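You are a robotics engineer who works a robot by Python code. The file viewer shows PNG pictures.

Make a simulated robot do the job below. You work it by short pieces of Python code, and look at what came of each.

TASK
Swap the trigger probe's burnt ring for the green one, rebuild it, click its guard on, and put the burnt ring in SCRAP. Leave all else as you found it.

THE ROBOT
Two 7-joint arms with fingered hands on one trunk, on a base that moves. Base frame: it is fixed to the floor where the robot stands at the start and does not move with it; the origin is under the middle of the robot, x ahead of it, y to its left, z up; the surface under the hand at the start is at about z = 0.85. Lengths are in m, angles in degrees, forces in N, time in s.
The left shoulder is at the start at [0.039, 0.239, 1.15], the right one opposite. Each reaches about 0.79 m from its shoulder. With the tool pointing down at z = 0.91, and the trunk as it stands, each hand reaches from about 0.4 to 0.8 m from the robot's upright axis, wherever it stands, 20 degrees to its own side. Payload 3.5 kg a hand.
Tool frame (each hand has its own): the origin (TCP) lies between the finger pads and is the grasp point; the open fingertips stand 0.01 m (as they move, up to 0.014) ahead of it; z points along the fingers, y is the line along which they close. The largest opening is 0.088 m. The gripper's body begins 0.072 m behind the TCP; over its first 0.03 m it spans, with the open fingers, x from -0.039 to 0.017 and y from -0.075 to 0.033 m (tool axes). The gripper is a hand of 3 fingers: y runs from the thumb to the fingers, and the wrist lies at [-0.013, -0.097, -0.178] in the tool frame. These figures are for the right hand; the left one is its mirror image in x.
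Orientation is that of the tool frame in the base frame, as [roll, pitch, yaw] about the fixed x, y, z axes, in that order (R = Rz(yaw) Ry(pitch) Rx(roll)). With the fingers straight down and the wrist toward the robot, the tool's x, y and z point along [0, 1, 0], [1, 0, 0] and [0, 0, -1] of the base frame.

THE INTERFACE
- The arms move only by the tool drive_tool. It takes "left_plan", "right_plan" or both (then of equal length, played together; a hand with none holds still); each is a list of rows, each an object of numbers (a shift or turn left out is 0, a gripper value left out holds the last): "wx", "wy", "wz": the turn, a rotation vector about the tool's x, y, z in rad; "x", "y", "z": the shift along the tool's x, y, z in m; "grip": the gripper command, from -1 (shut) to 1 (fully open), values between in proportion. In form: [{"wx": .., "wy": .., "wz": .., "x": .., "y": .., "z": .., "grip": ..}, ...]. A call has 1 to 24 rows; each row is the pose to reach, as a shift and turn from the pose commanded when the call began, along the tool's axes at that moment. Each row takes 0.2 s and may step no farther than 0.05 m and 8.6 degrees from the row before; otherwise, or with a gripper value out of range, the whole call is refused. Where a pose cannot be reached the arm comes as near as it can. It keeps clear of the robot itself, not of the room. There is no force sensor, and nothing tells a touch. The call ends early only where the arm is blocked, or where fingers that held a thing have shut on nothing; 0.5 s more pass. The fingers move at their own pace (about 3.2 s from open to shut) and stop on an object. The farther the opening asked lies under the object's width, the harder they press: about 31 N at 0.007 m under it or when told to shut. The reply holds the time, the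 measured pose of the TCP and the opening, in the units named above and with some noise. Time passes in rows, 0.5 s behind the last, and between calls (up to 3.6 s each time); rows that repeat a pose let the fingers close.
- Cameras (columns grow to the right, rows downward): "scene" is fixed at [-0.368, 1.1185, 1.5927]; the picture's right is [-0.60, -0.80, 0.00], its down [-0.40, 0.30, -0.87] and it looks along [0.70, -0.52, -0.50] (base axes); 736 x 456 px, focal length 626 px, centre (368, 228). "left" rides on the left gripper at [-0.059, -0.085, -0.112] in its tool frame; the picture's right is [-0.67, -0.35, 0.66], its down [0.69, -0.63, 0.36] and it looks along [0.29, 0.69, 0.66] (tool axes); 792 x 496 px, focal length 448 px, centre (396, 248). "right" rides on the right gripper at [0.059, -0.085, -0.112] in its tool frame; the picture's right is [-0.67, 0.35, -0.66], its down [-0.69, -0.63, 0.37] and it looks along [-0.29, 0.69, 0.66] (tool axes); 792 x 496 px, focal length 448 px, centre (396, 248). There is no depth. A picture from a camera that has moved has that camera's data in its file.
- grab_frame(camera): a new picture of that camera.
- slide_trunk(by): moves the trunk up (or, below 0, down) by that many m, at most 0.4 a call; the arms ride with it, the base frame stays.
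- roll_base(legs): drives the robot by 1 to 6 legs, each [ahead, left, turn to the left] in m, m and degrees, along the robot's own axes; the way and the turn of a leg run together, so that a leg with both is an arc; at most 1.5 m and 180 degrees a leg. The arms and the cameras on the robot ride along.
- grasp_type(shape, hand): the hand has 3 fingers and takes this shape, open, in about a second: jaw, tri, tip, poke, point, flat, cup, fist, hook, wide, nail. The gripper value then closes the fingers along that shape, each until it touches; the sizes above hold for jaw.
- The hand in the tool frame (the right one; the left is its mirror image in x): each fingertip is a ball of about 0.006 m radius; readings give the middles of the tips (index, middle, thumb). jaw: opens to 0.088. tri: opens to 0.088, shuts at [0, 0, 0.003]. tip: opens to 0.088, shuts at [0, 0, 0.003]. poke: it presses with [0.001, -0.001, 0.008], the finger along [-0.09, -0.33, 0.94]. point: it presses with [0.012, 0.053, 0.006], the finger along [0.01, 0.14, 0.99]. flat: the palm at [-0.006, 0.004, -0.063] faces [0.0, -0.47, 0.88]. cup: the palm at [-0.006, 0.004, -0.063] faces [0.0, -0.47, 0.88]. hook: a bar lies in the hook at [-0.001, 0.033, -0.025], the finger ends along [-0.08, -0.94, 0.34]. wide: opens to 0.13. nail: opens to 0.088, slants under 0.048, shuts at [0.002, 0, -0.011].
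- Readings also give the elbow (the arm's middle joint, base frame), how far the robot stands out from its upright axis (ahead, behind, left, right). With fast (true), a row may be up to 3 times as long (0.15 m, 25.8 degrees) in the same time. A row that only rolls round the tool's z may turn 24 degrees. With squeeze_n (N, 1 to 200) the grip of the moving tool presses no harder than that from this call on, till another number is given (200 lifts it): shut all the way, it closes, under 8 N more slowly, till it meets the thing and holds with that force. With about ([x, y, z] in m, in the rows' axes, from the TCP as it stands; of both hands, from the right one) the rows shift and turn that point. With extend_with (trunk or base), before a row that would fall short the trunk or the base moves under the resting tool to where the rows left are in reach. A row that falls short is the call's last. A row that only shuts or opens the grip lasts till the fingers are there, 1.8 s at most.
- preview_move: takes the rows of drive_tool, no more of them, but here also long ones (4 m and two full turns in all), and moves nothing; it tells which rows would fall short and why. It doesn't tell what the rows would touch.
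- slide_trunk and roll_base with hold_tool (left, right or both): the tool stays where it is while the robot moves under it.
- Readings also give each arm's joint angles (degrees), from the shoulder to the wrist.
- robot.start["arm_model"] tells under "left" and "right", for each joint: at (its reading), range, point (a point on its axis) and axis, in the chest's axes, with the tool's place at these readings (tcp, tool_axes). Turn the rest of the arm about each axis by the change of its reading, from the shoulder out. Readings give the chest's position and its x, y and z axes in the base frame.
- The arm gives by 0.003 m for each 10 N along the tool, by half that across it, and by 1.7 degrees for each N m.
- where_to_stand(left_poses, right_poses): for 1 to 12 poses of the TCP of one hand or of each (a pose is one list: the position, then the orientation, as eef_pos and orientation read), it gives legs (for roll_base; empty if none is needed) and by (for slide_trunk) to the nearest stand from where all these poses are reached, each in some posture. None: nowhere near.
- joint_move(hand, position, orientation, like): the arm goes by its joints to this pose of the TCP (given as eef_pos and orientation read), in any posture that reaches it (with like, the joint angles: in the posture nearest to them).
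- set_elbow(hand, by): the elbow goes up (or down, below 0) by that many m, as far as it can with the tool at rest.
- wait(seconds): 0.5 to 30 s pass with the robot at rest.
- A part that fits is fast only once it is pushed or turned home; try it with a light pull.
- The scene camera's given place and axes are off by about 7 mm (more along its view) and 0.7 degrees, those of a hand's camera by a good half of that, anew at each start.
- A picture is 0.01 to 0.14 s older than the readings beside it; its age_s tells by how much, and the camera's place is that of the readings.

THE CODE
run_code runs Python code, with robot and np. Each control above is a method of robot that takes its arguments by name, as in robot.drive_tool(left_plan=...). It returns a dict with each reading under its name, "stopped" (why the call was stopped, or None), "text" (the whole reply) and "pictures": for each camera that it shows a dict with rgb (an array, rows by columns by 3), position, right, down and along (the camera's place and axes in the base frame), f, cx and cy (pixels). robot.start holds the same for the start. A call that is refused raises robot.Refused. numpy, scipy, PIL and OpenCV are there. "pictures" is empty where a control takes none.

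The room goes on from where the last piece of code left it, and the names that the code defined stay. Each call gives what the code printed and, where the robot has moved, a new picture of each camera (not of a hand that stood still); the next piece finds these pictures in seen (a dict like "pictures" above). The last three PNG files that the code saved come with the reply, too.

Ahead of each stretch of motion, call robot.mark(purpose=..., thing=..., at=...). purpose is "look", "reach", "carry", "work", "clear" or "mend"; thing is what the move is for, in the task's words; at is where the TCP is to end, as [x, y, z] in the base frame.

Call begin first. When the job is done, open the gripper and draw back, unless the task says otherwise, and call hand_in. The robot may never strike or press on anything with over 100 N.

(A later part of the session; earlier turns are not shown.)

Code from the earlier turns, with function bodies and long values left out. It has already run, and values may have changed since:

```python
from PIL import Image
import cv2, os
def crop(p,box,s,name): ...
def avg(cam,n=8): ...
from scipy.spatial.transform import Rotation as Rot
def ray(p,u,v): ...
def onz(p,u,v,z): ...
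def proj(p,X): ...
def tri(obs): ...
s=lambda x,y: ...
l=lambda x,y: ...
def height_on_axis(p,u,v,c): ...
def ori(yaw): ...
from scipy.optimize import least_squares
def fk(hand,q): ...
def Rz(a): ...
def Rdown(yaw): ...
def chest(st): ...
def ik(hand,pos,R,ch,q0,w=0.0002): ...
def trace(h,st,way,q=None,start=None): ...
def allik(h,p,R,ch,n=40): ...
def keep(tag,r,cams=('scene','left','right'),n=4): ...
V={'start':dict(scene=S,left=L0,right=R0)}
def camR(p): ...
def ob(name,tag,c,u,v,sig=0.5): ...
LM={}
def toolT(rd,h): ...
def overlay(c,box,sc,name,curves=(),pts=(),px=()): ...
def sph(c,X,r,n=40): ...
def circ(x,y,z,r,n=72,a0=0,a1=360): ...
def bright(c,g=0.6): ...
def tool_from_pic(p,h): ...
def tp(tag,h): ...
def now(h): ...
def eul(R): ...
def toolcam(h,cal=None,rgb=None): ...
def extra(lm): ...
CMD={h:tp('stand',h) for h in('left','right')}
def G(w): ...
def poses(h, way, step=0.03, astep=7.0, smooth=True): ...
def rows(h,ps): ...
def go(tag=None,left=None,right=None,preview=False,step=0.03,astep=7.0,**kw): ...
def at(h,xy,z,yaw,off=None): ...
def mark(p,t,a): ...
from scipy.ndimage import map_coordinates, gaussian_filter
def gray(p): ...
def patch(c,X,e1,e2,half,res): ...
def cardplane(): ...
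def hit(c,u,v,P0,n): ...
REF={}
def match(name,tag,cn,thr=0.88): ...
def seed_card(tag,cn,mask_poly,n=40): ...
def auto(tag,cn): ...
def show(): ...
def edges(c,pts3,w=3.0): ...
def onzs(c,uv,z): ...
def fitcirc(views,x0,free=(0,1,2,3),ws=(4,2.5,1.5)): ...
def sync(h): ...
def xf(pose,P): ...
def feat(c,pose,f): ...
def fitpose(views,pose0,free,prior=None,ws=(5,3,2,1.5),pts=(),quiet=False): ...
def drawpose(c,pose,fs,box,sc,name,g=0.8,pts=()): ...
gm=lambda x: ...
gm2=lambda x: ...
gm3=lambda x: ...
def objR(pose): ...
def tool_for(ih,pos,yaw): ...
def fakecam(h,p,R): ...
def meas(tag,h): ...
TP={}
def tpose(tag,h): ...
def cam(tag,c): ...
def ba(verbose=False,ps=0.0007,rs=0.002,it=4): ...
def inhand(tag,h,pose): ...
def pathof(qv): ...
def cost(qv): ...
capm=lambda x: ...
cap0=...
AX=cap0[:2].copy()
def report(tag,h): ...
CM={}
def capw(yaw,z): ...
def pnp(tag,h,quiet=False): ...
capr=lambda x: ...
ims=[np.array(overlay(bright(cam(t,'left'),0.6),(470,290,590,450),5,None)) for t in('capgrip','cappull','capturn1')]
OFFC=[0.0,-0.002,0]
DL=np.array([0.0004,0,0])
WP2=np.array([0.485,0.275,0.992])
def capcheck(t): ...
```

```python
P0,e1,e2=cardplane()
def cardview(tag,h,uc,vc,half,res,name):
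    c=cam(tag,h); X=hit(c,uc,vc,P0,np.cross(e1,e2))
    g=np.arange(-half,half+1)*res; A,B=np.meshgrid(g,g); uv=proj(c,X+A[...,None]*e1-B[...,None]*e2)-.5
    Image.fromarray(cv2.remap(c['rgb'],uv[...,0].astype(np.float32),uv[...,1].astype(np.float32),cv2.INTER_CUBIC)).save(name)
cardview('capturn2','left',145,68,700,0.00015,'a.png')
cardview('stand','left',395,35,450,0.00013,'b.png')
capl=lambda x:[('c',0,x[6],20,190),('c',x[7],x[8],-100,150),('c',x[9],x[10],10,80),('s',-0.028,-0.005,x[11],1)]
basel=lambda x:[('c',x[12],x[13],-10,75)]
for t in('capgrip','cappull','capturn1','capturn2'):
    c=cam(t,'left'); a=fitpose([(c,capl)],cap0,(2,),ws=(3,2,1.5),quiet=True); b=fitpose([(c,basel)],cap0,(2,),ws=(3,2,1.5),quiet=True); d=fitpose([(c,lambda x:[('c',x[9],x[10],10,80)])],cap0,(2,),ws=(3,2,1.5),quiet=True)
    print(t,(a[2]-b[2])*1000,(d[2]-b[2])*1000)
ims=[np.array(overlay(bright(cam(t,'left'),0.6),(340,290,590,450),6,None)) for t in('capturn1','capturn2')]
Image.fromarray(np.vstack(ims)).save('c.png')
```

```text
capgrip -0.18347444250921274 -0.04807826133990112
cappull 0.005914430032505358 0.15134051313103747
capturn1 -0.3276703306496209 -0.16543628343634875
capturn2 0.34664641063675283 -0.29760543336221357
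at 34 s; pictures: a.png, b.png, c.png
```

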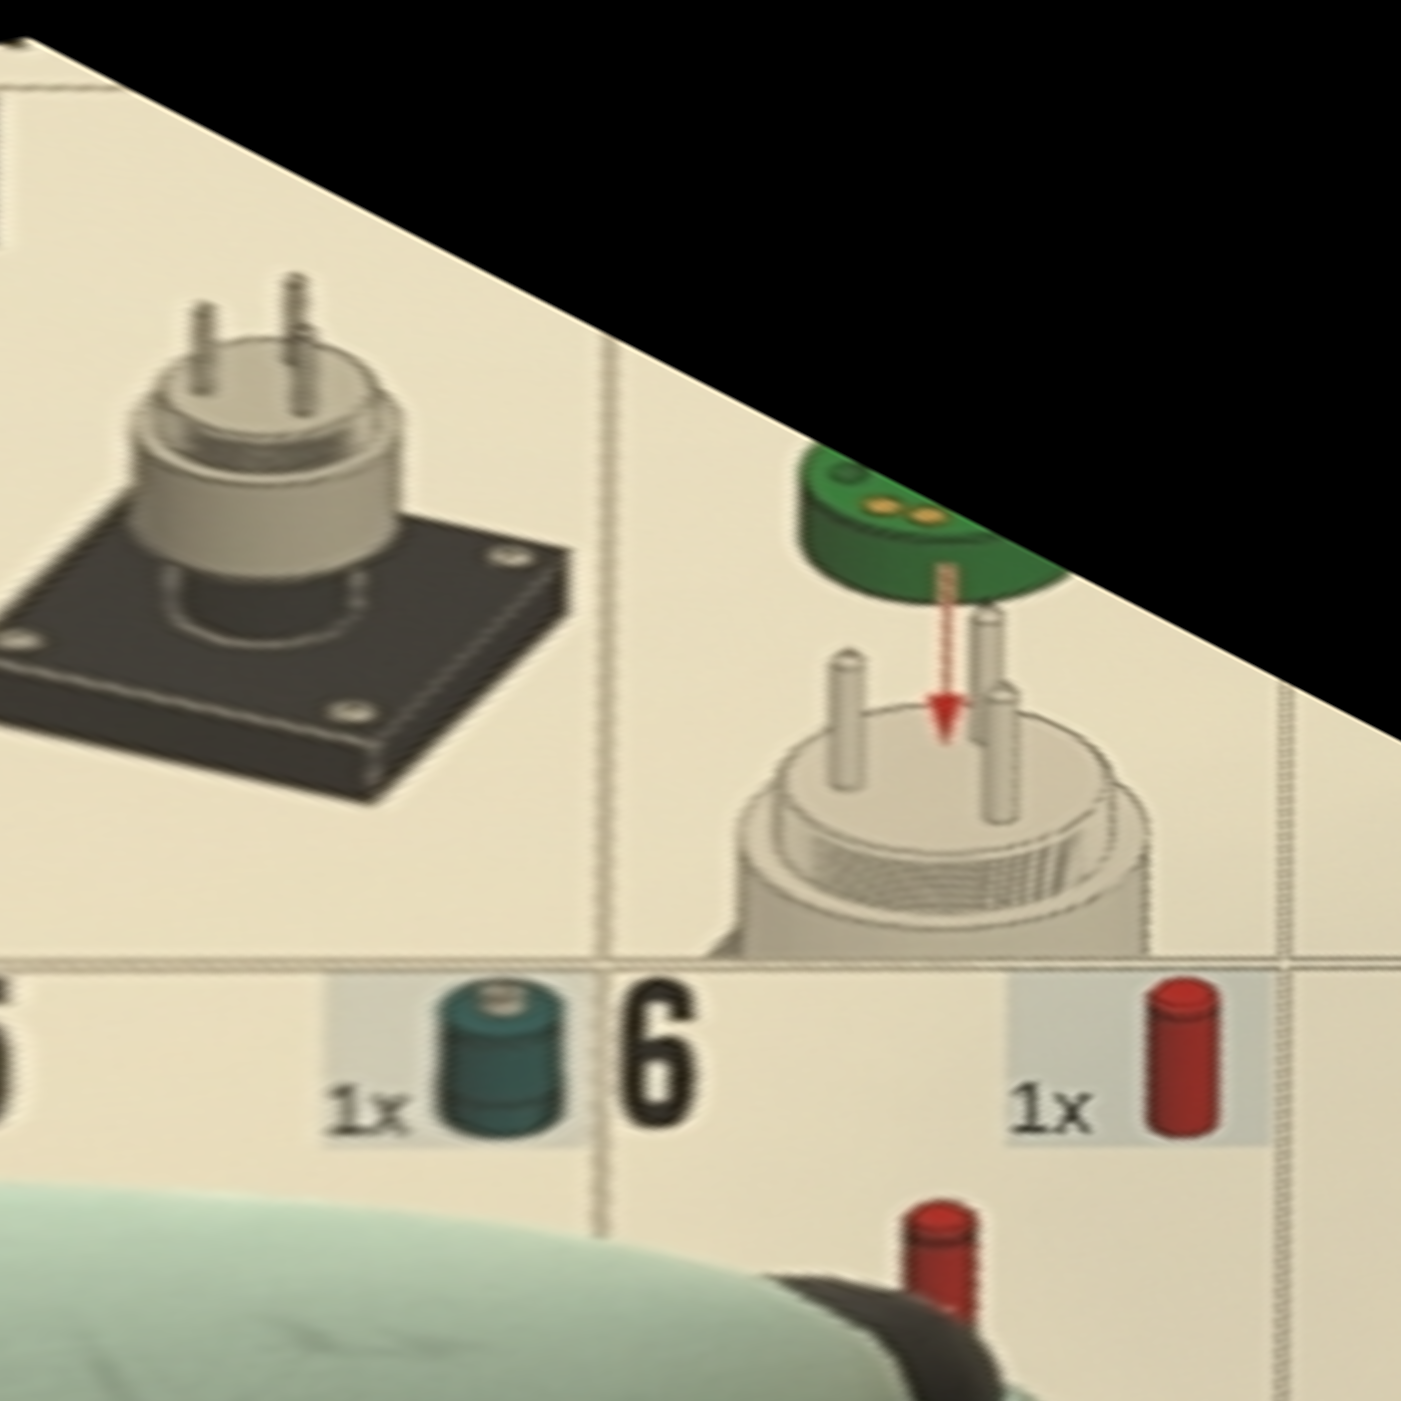

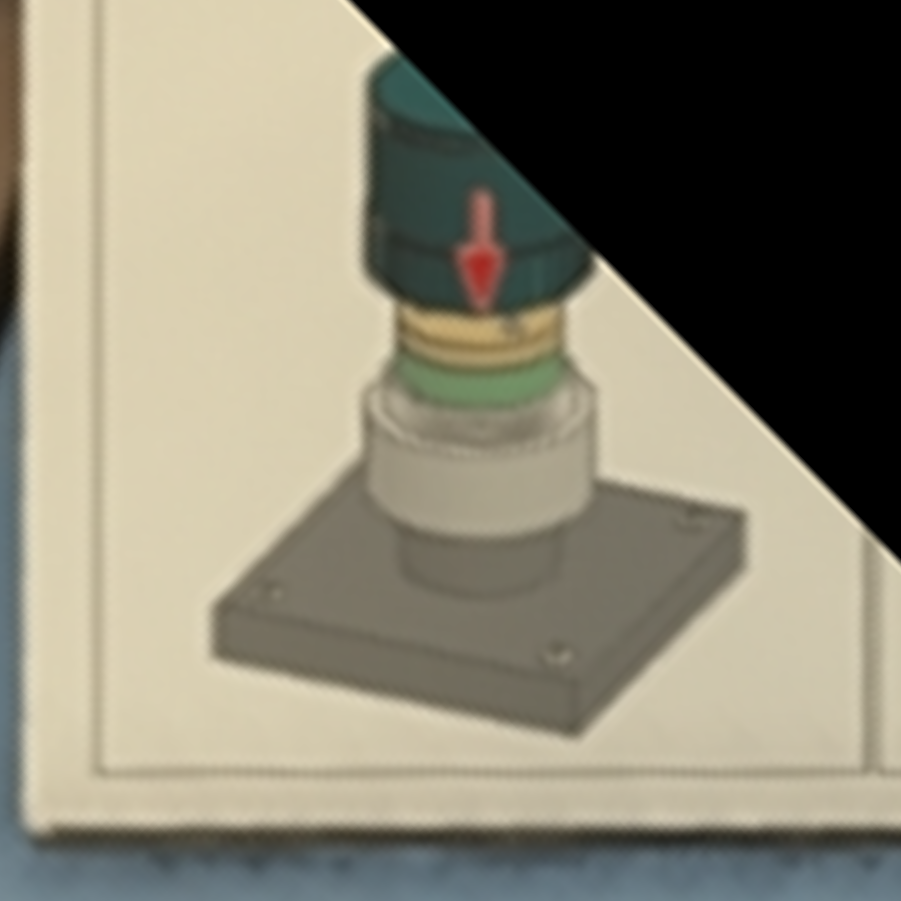

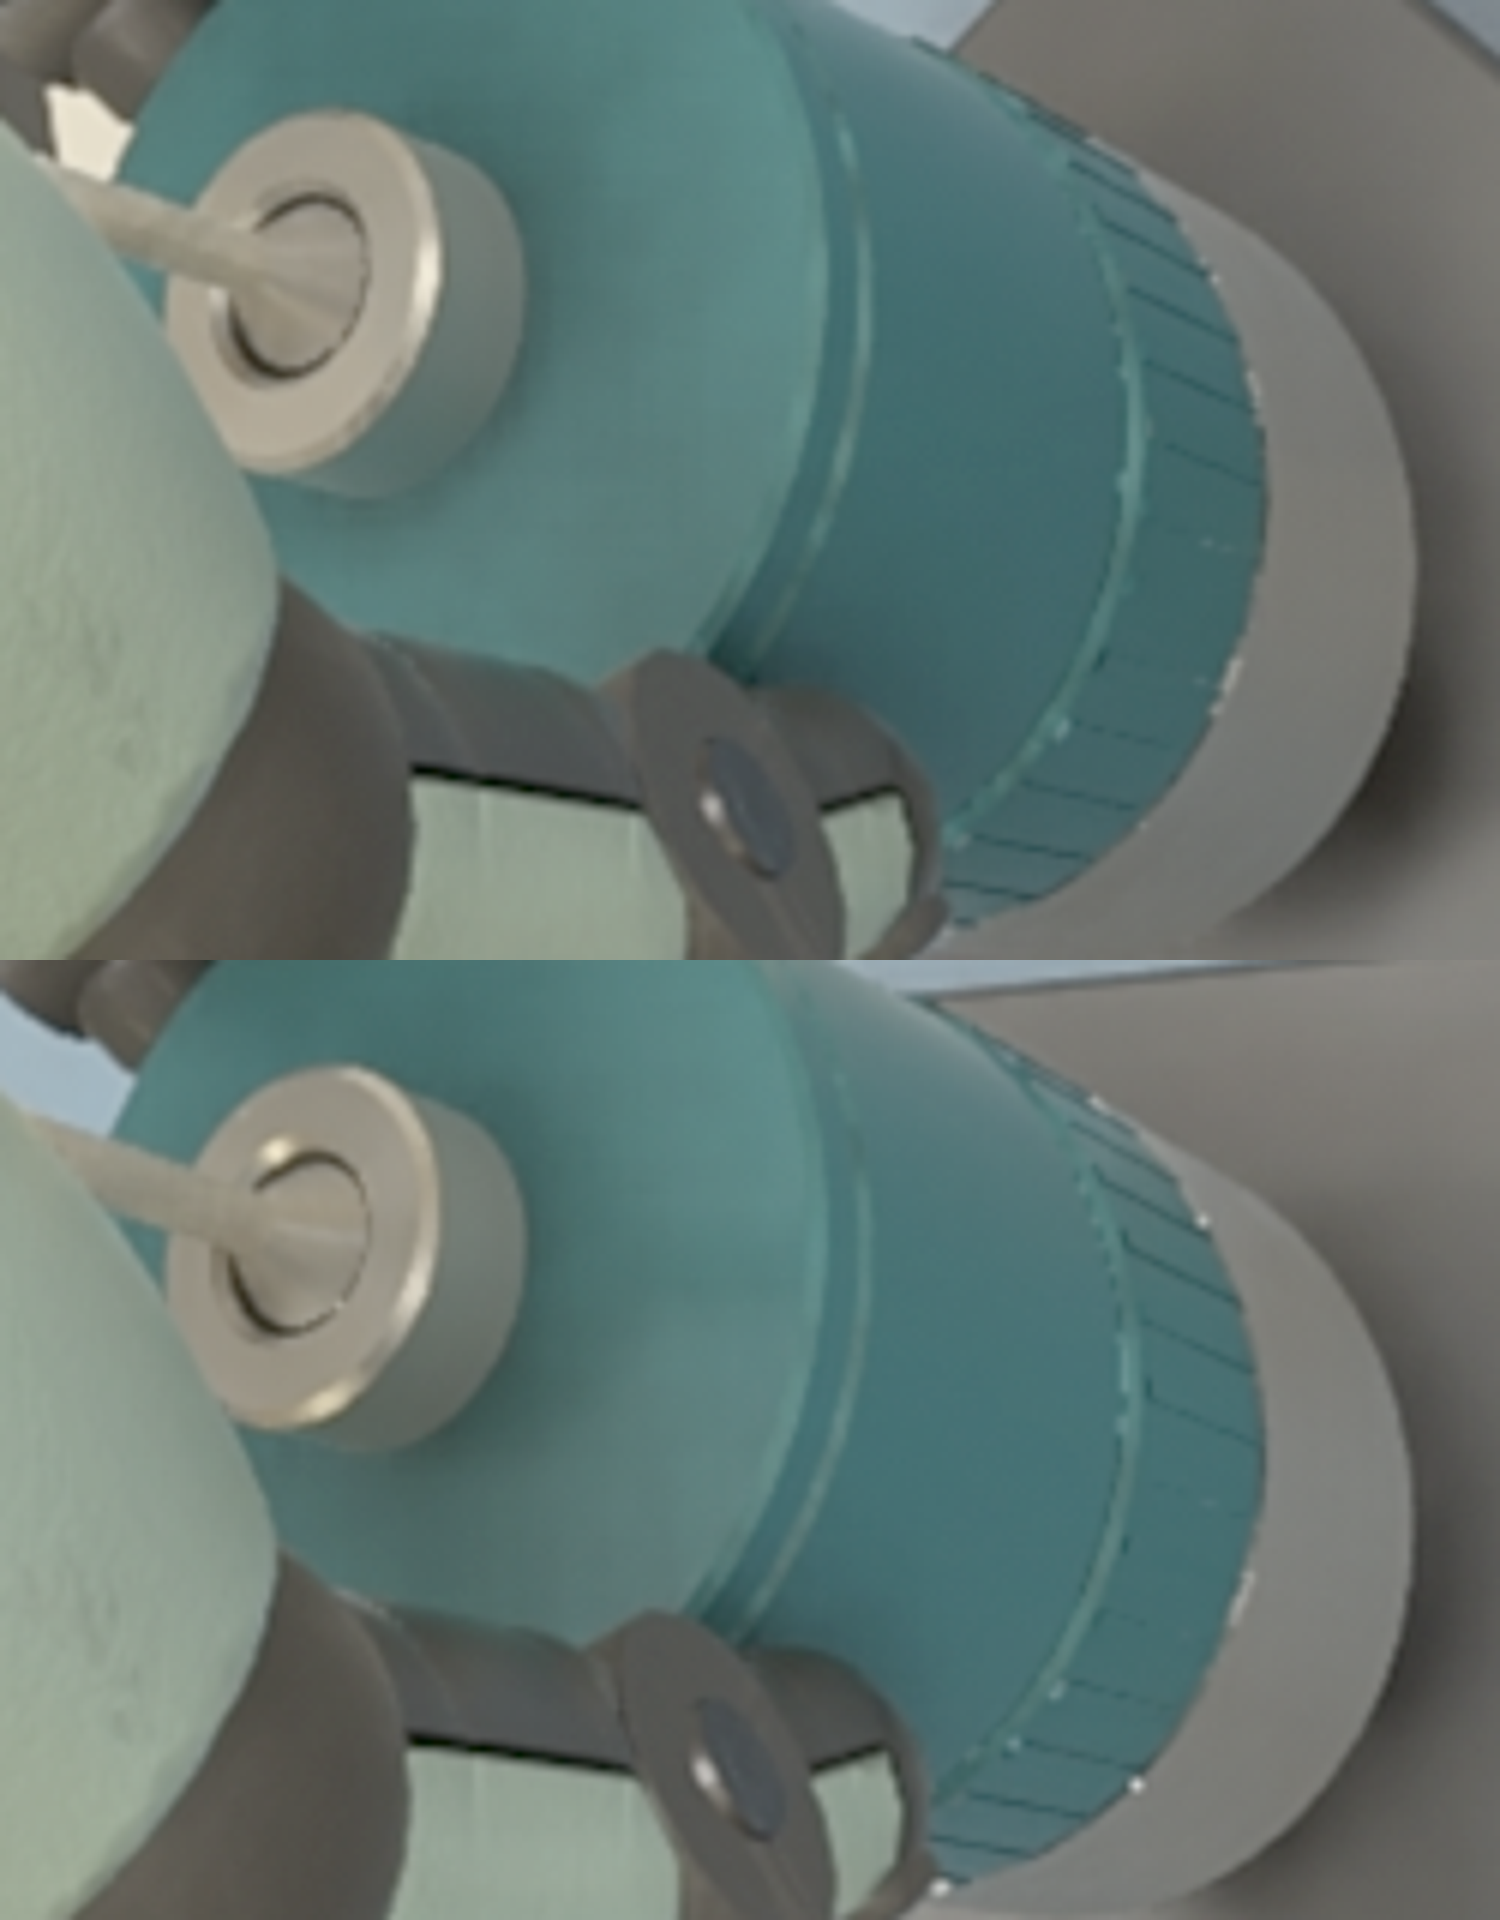

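```python
p=CMD['left'][0].copy()
mark('work','teal cap of the trigger probe',p+[0,0,0.008])
r=go('cappull2',left=[(p+[0,0,0.008],None,None,0.002)],squeeze_n=28)
capcheck('cappull2')
```

```text
== cappull2 4 rows; clock 34.6 stopped None trunk [-0.225, 0.23]
  left at [0.4824 0.5015 0.9446] [-0.13  0.18 54.89] err mm [ 0.32  0.02 -8.39] w 0.0347 tips [[-0.0055, 0.0257, 0.0022], [0.01, 0.0257, 0.0051], [0.0003, -0.0295, 0.0029]] q [90.0, 39.9, -76.4, 101.1, 95.7, -122.3, 153.1]
   left joints allow a turn about the tool's z of: [180.0, -60.0]
cappull2 left true [0.4814 0.5017 0.9449] [-0.17  0.15 54.99] marks 14 med 0.29 true-cmd [-0.64  0.24 -8.14]
cap rise mm 0.04
at 35 s; pictures: scene, left, a.png
```

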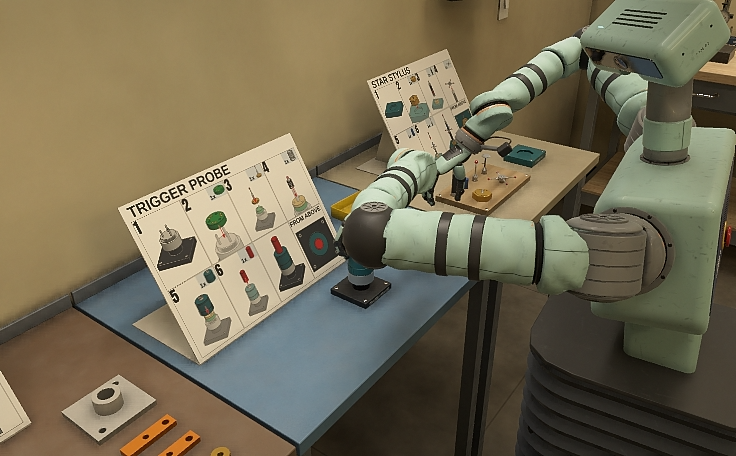

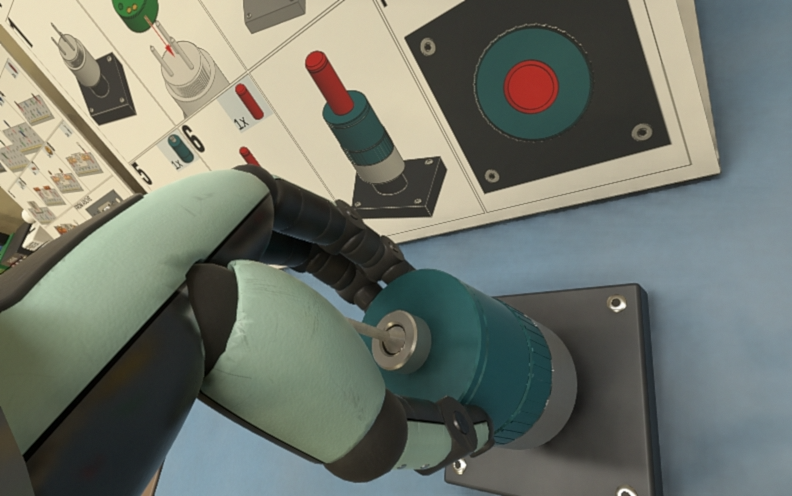

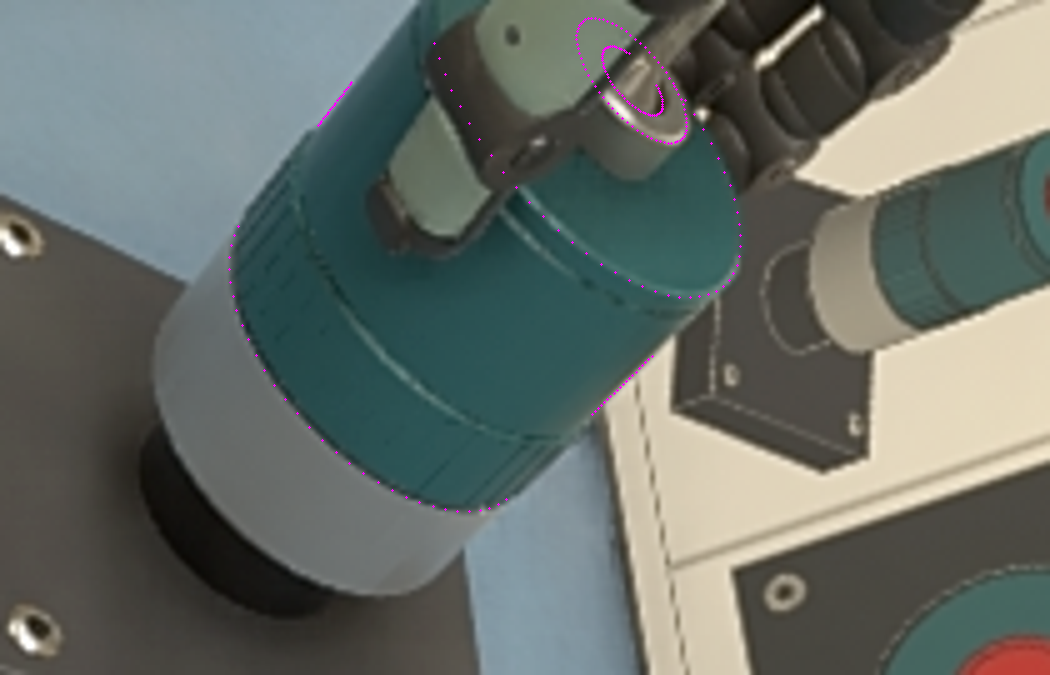

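```python
def unwrap(tag,h,a0,a1,z0=0.900,z1=0.925,r=0.0260,ax=None):
    c=cam(tag,h); ax=AX if ax is None else ax
    A,Z=np.meshgrid(np.radians(np.arange(a0,a1,0.125)),np.arange(z1,z0,-0.00015))
    W=np.stack([ax[0]+r*np.cos(A),ax[1]+r*np.sin(A),Z],-1); uv=proj(c,W)-.5
    im=cv2.remap(bright(c,0.55)['rgb'],uv[...,0].astype(np.float32),uv[...,1].astype(np.float32),cv2.INTER_CUBIC)
    d=c['position']-W; im[(d[...,0]*np.cos(A)+d[...,1]*np.sin(A))<0]=0
    return im
rowsI=[]
for t,h in[('guardopen','right'),('overcap','right'),('capgrip','left'),('cappull','left'),('capturn1','left'),('capturn2','left'),('cappull2','left')]:
    im=unwrap(t,h,130,350); rowsI.append(im)
    g=im[70:125].astype(float).mean((0,2)); hp=np.clip(g-gaussian_filter(g,12),-8,0); a=np.radians(np.arange(130,350,0.125))
    sc={n:(hp-hp.mean())@np.exp(1j*n*a) for n in range(24,50)}; b=sorted(sc,key=lambda n:-abs(sc[n]))[:3]
    print(t,h,[(n,round(abs(sc[n]))) for n in b],[round(np.degrees(np.angle(-sc[n]))/n,2) for n in(32,36,40)])
Image.fromarray(np.vstack(rowsI)).save('a.png')
```

```text
guardopen right [(40, 874), (37, 755), (36, 736)] [np.float64(-3.54), np.float64(2.96), np.float64(-0.6)]
overcap right [(36, 547), (29, 408), (34, 404)] [np.float64(-1.57), np.float64(-3.45), np.float64(-2.37)]
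capgrip left [(36, 631), (41, 546), (40, 489)] [np.float64(2.93), np.float64(0.94), np.float64(-1.96)]
cappull left [(36, 701), (40, 547), (41, 534)] [np.float64(3.04), np.float64(0.9), np.float64(-1.84)]
capturn1 left [(36, 786), (45, 540), (42, 500)] [np.float64(0.87), np.float64(1.41), np.float64(1.06)]
capturn2 left [(36, 825), (45, 535), (35, 514)] [np.float64(1.17), np.float64(-3.57), np.float64(1.21)]
cappull2 left [(36, 781), (45, 514), (41, 504)] [np.float64(1.02), np.float64(-3.71), np.float64(0.7)]
at 35 s; pictures: a.png
```

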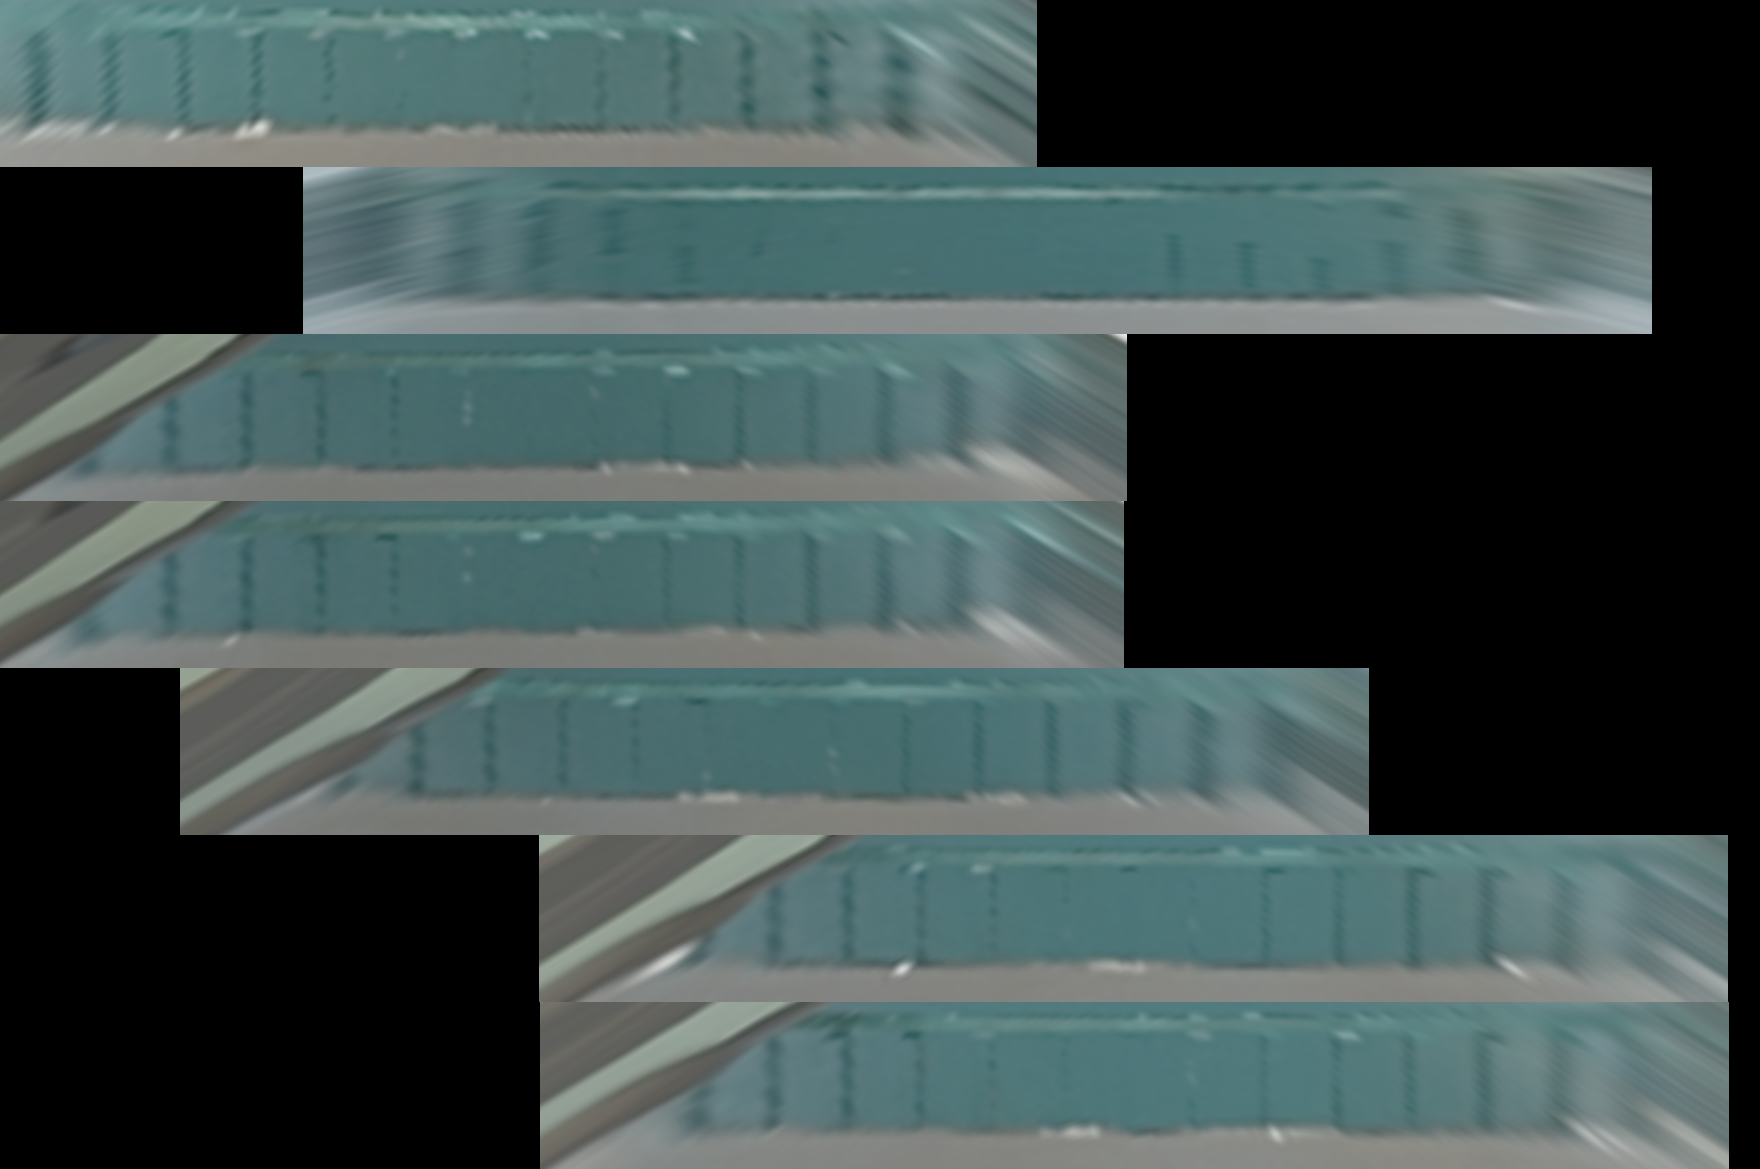

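```python
OFFC=[-0.0003,-0.002,0]; DL=np.array([0.0,0,0])
W_=[capw(55,0.947)]+[capw(y,0.9465) for y in(62,69,76,83,90)]
go(left=W_,preview=True,astep=8.1)
mark('work','teal cap of the trigger probe',W_[-1][0])
r=go('capturn3',left=W_,astep=8.1,squeeze_n=20)
capcheck('capturn3')
```

```text
6 rows every row is in reach
left fingertips at the last pose, as now bent (base frame): [[0.485, 0.528, 0.943], [0.47, 0.528, 0.942], [0.48, 0.472, 0.943]]
== capturn3 6 rows; clock 36.3 stopped None trunk [-0.225, 0.23]
  left at [0.4806 0.5024 0.944 ] [ 0.1  -0.24 89.95] err mm [ 0.37  0.57 -2.49] w 0.0374 tips [[-0.0061, 0.0272, 0.0038], [0.0083, 0.0256, 0.004], [-0.0008, -0.0299, 0.0036]] q [119.6, 26.9, -115.6, 84.4, 126.9, -101.4, 173.1]
   left joints allow a turn about the tool's z of: [110.0, -20.0]
capturn3 left true [0.4797 0.5015 0.9442] [ 0.08 -0.26 90.02] marks 8 med 0.21 true-cmd [-0.5 -0.3 -2.3]
cap rise mm 0.35
at 36 s; pictures: scene, left, a.png
```

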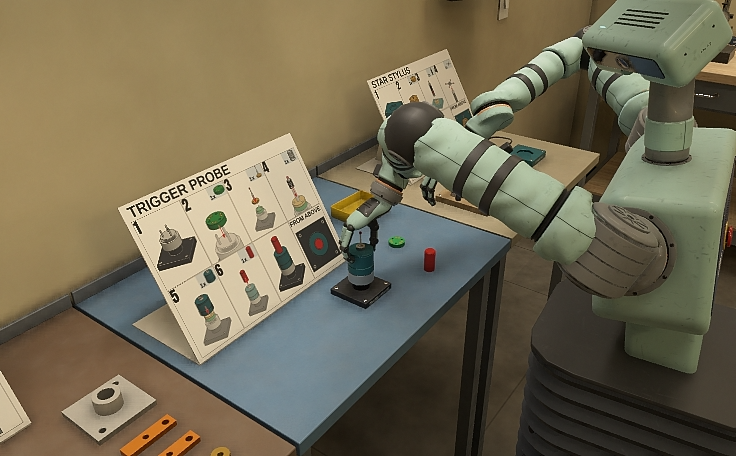

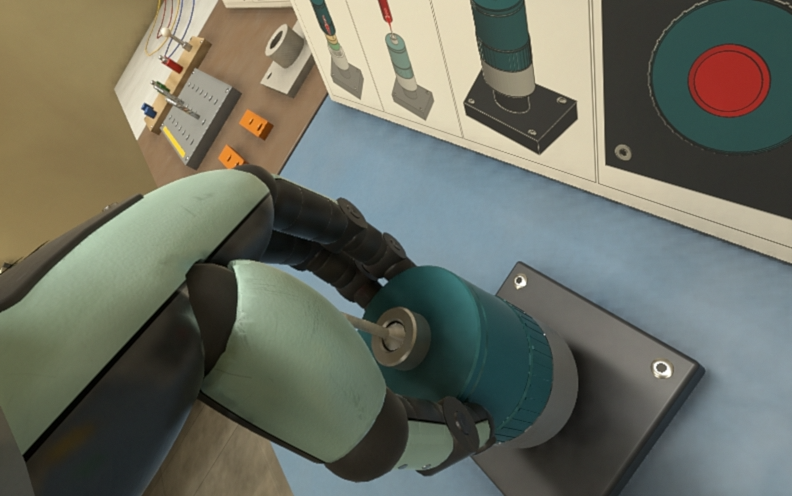

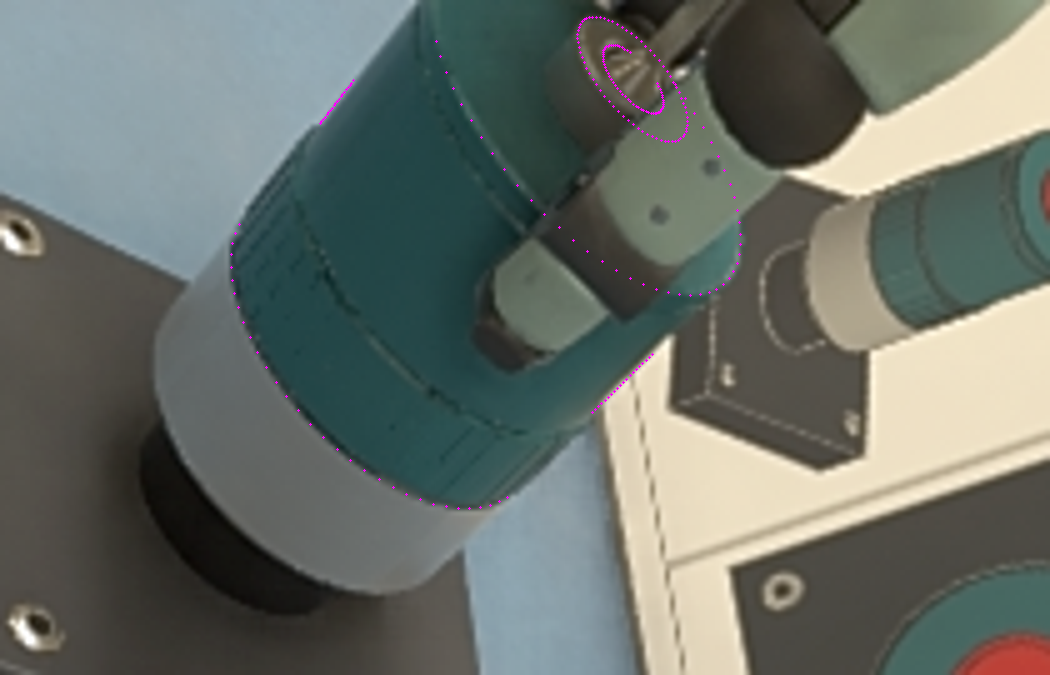

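```python
def spin(tag,h,seq,about=(0,-0.002,0),rate=20,preview=False,**kw):
    # seq: ('yaw',deg) turn about the vertical through 'about'; ('g',grip); ('z',world z of the TCP)
    p0,R0=CMD[h]; y0=eul(R0)[2]; y0=Rot.from_matrix(R0@Rdown(0).T).as_euler('xyz',degrees=True)[2]; ab=np.array(about,float); y=y0; z=0.; pl=[]
    for k,v in seq:
        if k=='yaw':
            n=int(np.ceil(abs(v-y)/rate-1e-6))
            pl+=[dict(z=z,wz=float(np.radians(y0-(y+(v-y)*i/n)))) for i in range(1,n+1)]; y=v
        elif k=='g': pl.append(dict(z=z,wz=float(np.radians(y0-y)),grip=v))
        elif k=='z': z=float(p0[2]-v); pl.append(dict(z=z,wz=float(np.radians(y0-y))))
    if preview: print(robot.preview_move(**{h+'_plan':pl})['text']); return
    r=robot.drive_tool(**{h+'_plan':pl},about=ab.tolist(),**kw)
    R1=R0@Rz(y0-y); CMD[h]=(p0+R0@(ab+[0,0,z])-R1@ab,R1); keep(tag,r)
    print('==',tag,len(pl),'rows; clock',r['clock'],'stopped',r['stopped']); report(tag,h); return r
sq=[('z',0.9425),('g',G(0.068)),('z',0.941),('yaw',-110)]
spin(None,'left',sq+[('yaw',70)],preview=True)
```

```text
every row is in reach
left fingertips at the last pose, as now bent (base frame): [[0.495, 0.525, 0.937], [0.481, 0.529, 0.937], [0.471, 0.473, 0.938]]
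at 36 s; pictures: scene
```

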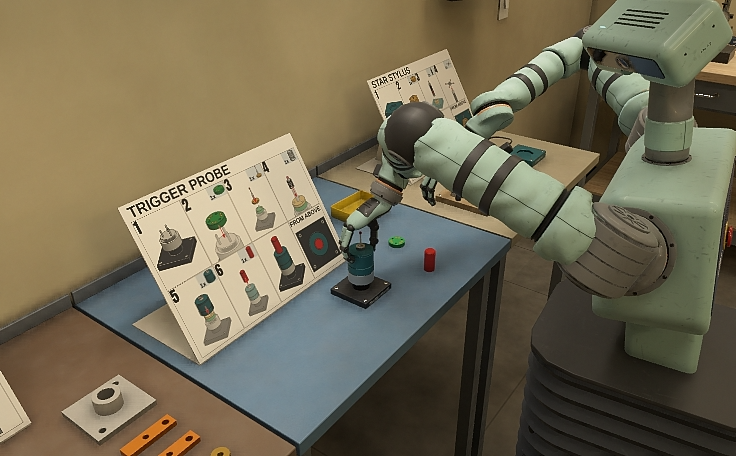

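```python
mark('work','teal cap of the trigger probe',capw(-110,0.941)[0])
r=spin('capre1','left',sq+[('g',G(0.06)),('g',-1)],rate=16,squeeze_n=15)
capcheck('capre1')
```

```text
== capre1 18 rows; clock 43.2 stopped None
  left at [0.4804 0.496  0.9411] [   0.     -0.02 -109.97] err mm [ 0.84 -2.02  0.06] w 0.0437 tips [[-0.0038, 0.024, 0.0024], [0.0095, 0.0225, 0.0035], [0.0003, -0.0331, 0.0024]] q [85.0, 34.8, -64.4, 57.8, 155.3, -113.1, -55.4]
   left joints allow a turn about the tool's z of: [20.0, -220.0]
no marks
cap rise mm 0.09
at 43 s; pictures: scene, left, a.png
```

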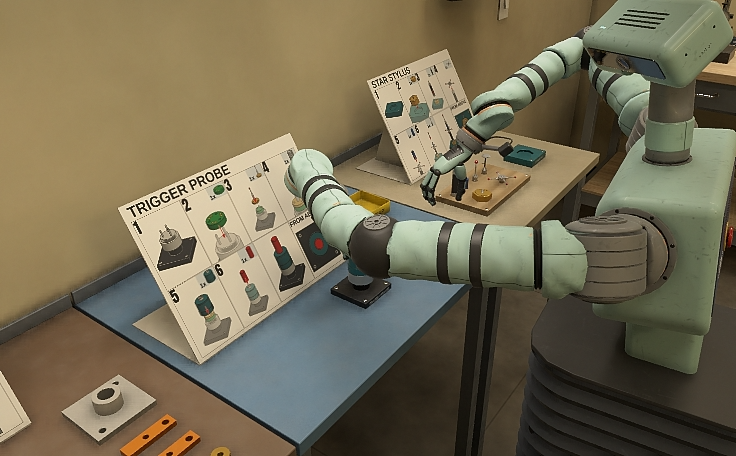

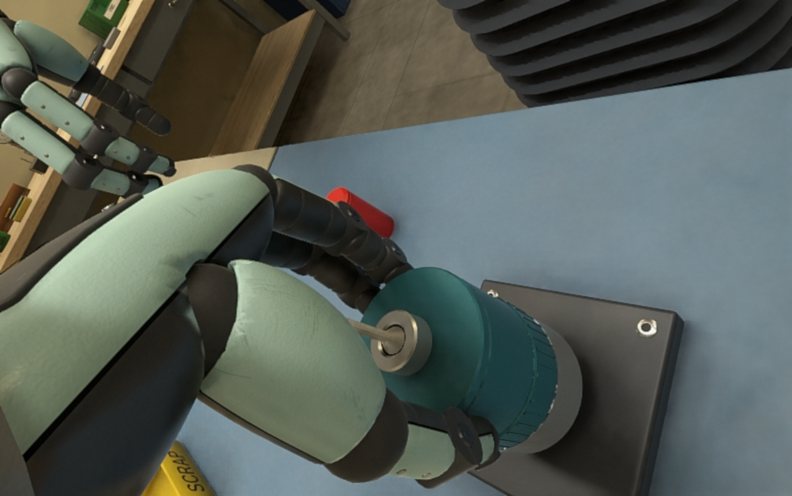

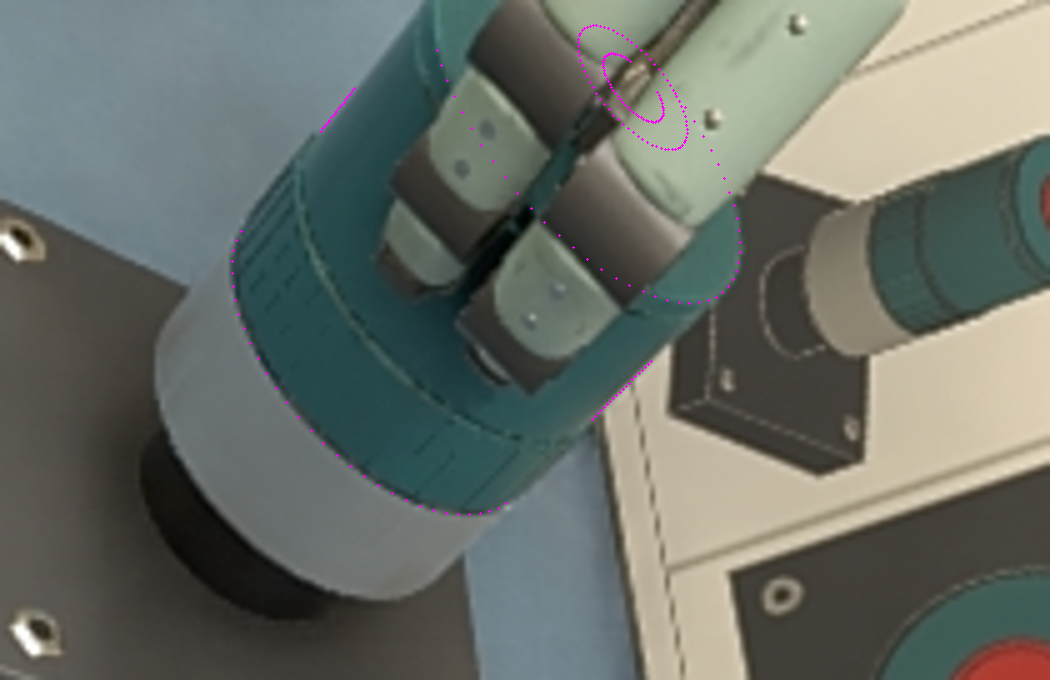

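```python
mark('work','teal cap of the trigger probe',capw(55,0.944)[0])
r=spin('capturn4','left',[('z',0.9435),('yaw',55)],rate=15,squeeze_n=18)
capcheck('capturn4')
```

```text
== capturn4 12 rows; clock 46.1 stopped None
  left at [0.482  0.5051 0.9422] [-0.18 -0.25 54.98] err mm [ 0.59  3.62 -1.27] w 0.0399 tips [[-0.0041, 0.0241, 0.0034], [0.0095, 0.0225, 0.0035], [-0.0004, -0.0323, 0.0035]] q [100.8, 41.5, -90.6, 101.1, 95.8, -107.7, 151.3]
   left joints allow a turn about the tool's z of: [190.0, -60.0]
capturn4 left true [0.4815 0.5046 0.9421] [-0.28 -0.26 55.06] marks 14 med 0.18 true-cmd [ 0.1   3.08 -1.38]
cap rise mm 0.61
at 46 s; pictures: scene, left, a.png
```

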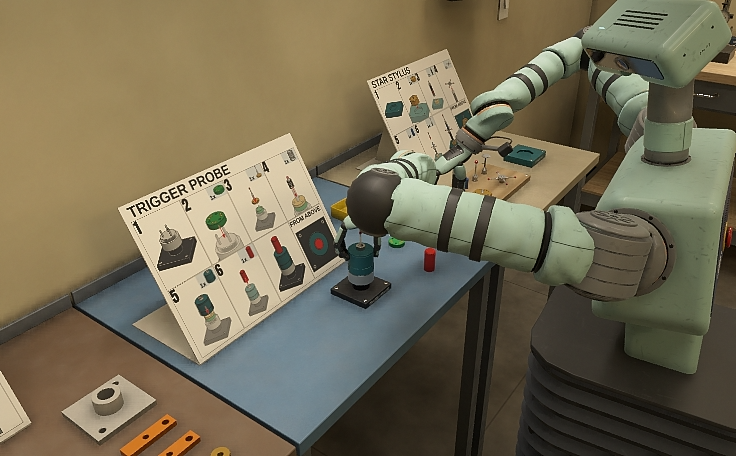

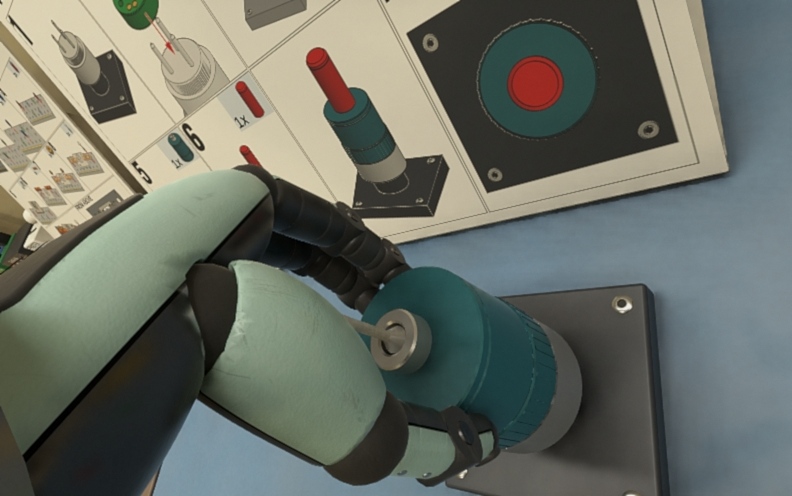

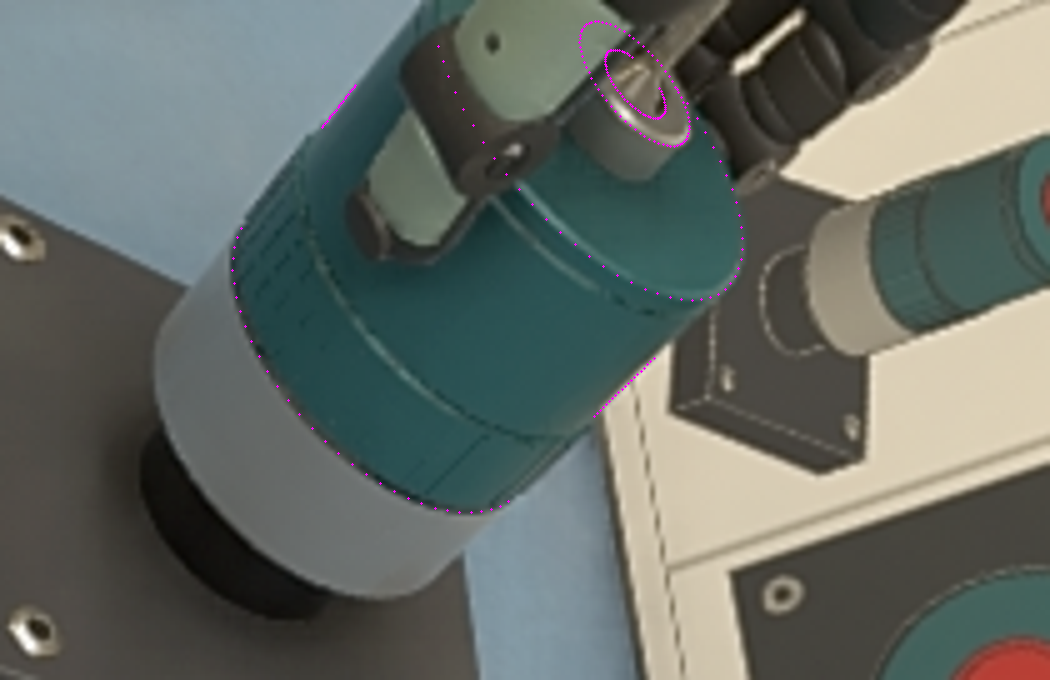

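```python
TURN=275
def unscrew(k,zg,y0=-110,y1=60):
    global TURN
    mark('work','teal cap of the trigger probe',capw(y1,zg+0.003)[0])
    spin('capre%d'%k,'left',[('g',G(0.066)),('z',zg),('yaw',y0),('g',-1)],rate=18,squeeze_n=16)
    spin('capun%d'%k,'left',[('z',zg+0.0035),('yaw',y1)],rate=16); TURN+=y1-y0; print('turned',TURN)
    return capcheck('capun%d'%k)
x=unscrew(2,0.9415)
```

```text
== capre2 13 rows; clock 51.6 stopped None
  left at [0.4797 0.4971 0.9406] [  -0.14   -0.05 -109.91] err mm [ 0.2  -0.84 -0.92] w 0.0429 tips [[-0.0062, 0.0242, 0.0028], [0.0097, 0.0238, 0.0029], [-0.0013, -0.0322, 0.0027]] q [84.9, 34.8, -64.0, 57.8, 155.2, -113.6, -55.1]
   left joints allow a turn about the tool's z of: [20.0, -220.0]
== capun2 12 rows; clock 54.4 stopped None
  left at [0.4814 0.5035 0.9423] [-0.19  0.05 59.62] err mm [ 0.22  1.95 -2.69] w 0.0402 tips [[-0.0059, 0.0245, 0.0043], [0.0097, 0.0243, 0.0037], [0.0007, -0.031, 0.0038]] q [101.4, 39.9, -90.9, 99.3, 99.5, -110.7, 156.3]
   left joints allow a turn about the tool's z of: [190.0, -50.0]
turned 445
capun2 left true [0.4816 0.503  0.9426] [-0.17 -0.06 59.34] marks 15 med 0.31 true-cmd [ 0.37  1.43 -2.37]
cap rise mm 0.98
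at 54 s; pictures: scene, left, a.png
```

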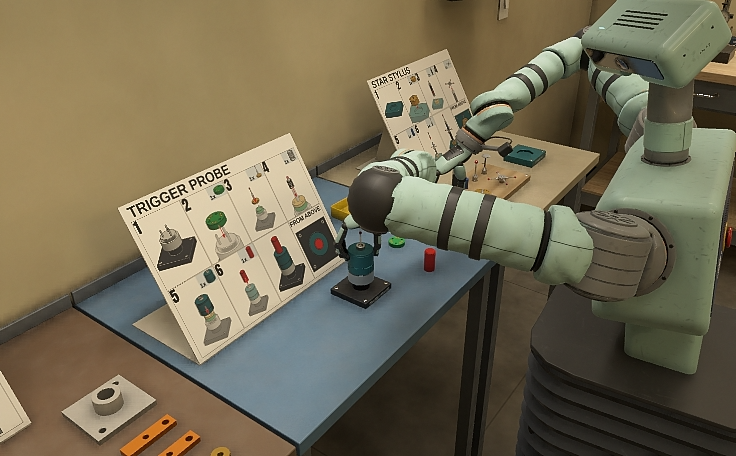

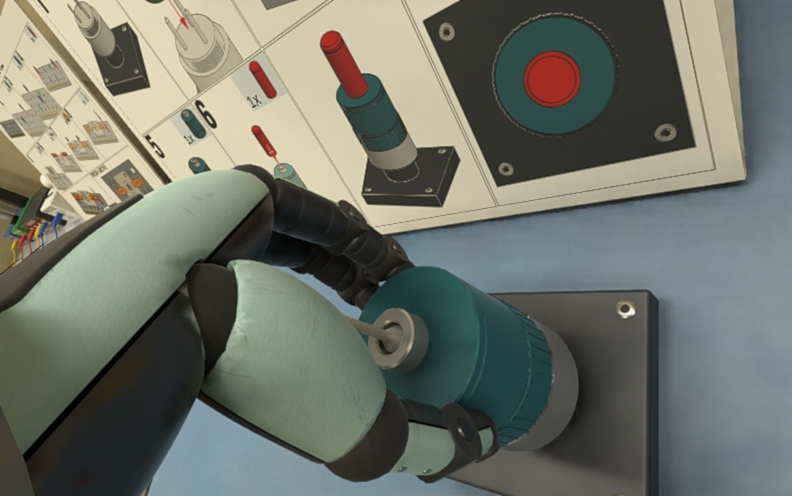

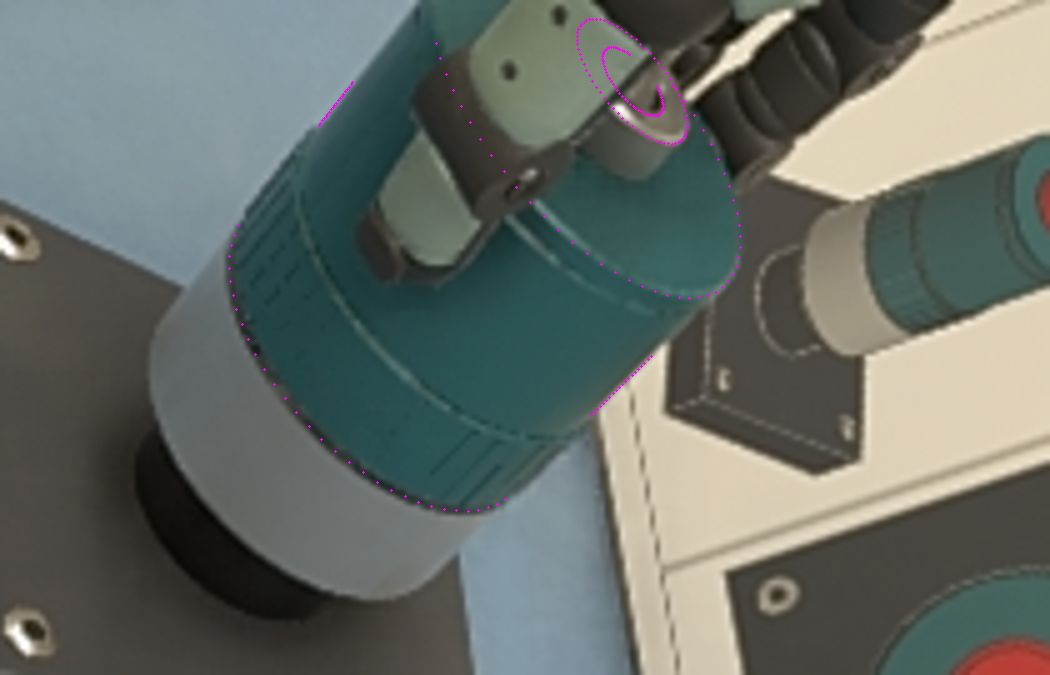

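```python
x=unscrew(3,0.942)
```

```text
== capre3 13 rows; clock 59.9 stopped None
  left at [0.4801 0.4981 0.942 ] [   0.13   -0.25 -109.84] err mm [0.53 0.18 0.01] w 0.0432 tips [[-0.0058, 0.0254, 0.0039], [0.0091, 0.0243, 0.0026], [0.0002, -0.0316, 0.0027]] q [84.7, 35.1, -63.9, 58.2, 155.2, -113.3, -55.2]
   left joints allow a turn about the tool's z of: [20.0, -220.0]
== capun3 12 rows; clock 62.8 stopped None
  left at [0.4821 0.5031 0.9432] [-0.1  -0.08 59.82] err mm [ 0.91  1.5  -2.33] w 0.0406 tips [[-0.0039, 0.0253, 0.0043], [0.0091, 0.0234, 0.0041], [-0.0011, -0.0321, 0.0027]] q [101.4, 39.9, -90.9, 99.3, 99.6, -111.0, 156.5]
   left joints allow a turn about the tool's z of: [190.0, -50.0]
turned 615
capun3 left true [0.4815 0.5032 0.9433] [-0.11 -0.15 59.84] marks 14 med 0.25 true-cmd [ 0.27  1.65 -2.18]
cap rise mm 1.64
at 63 s; pictures: scene, a.png
```

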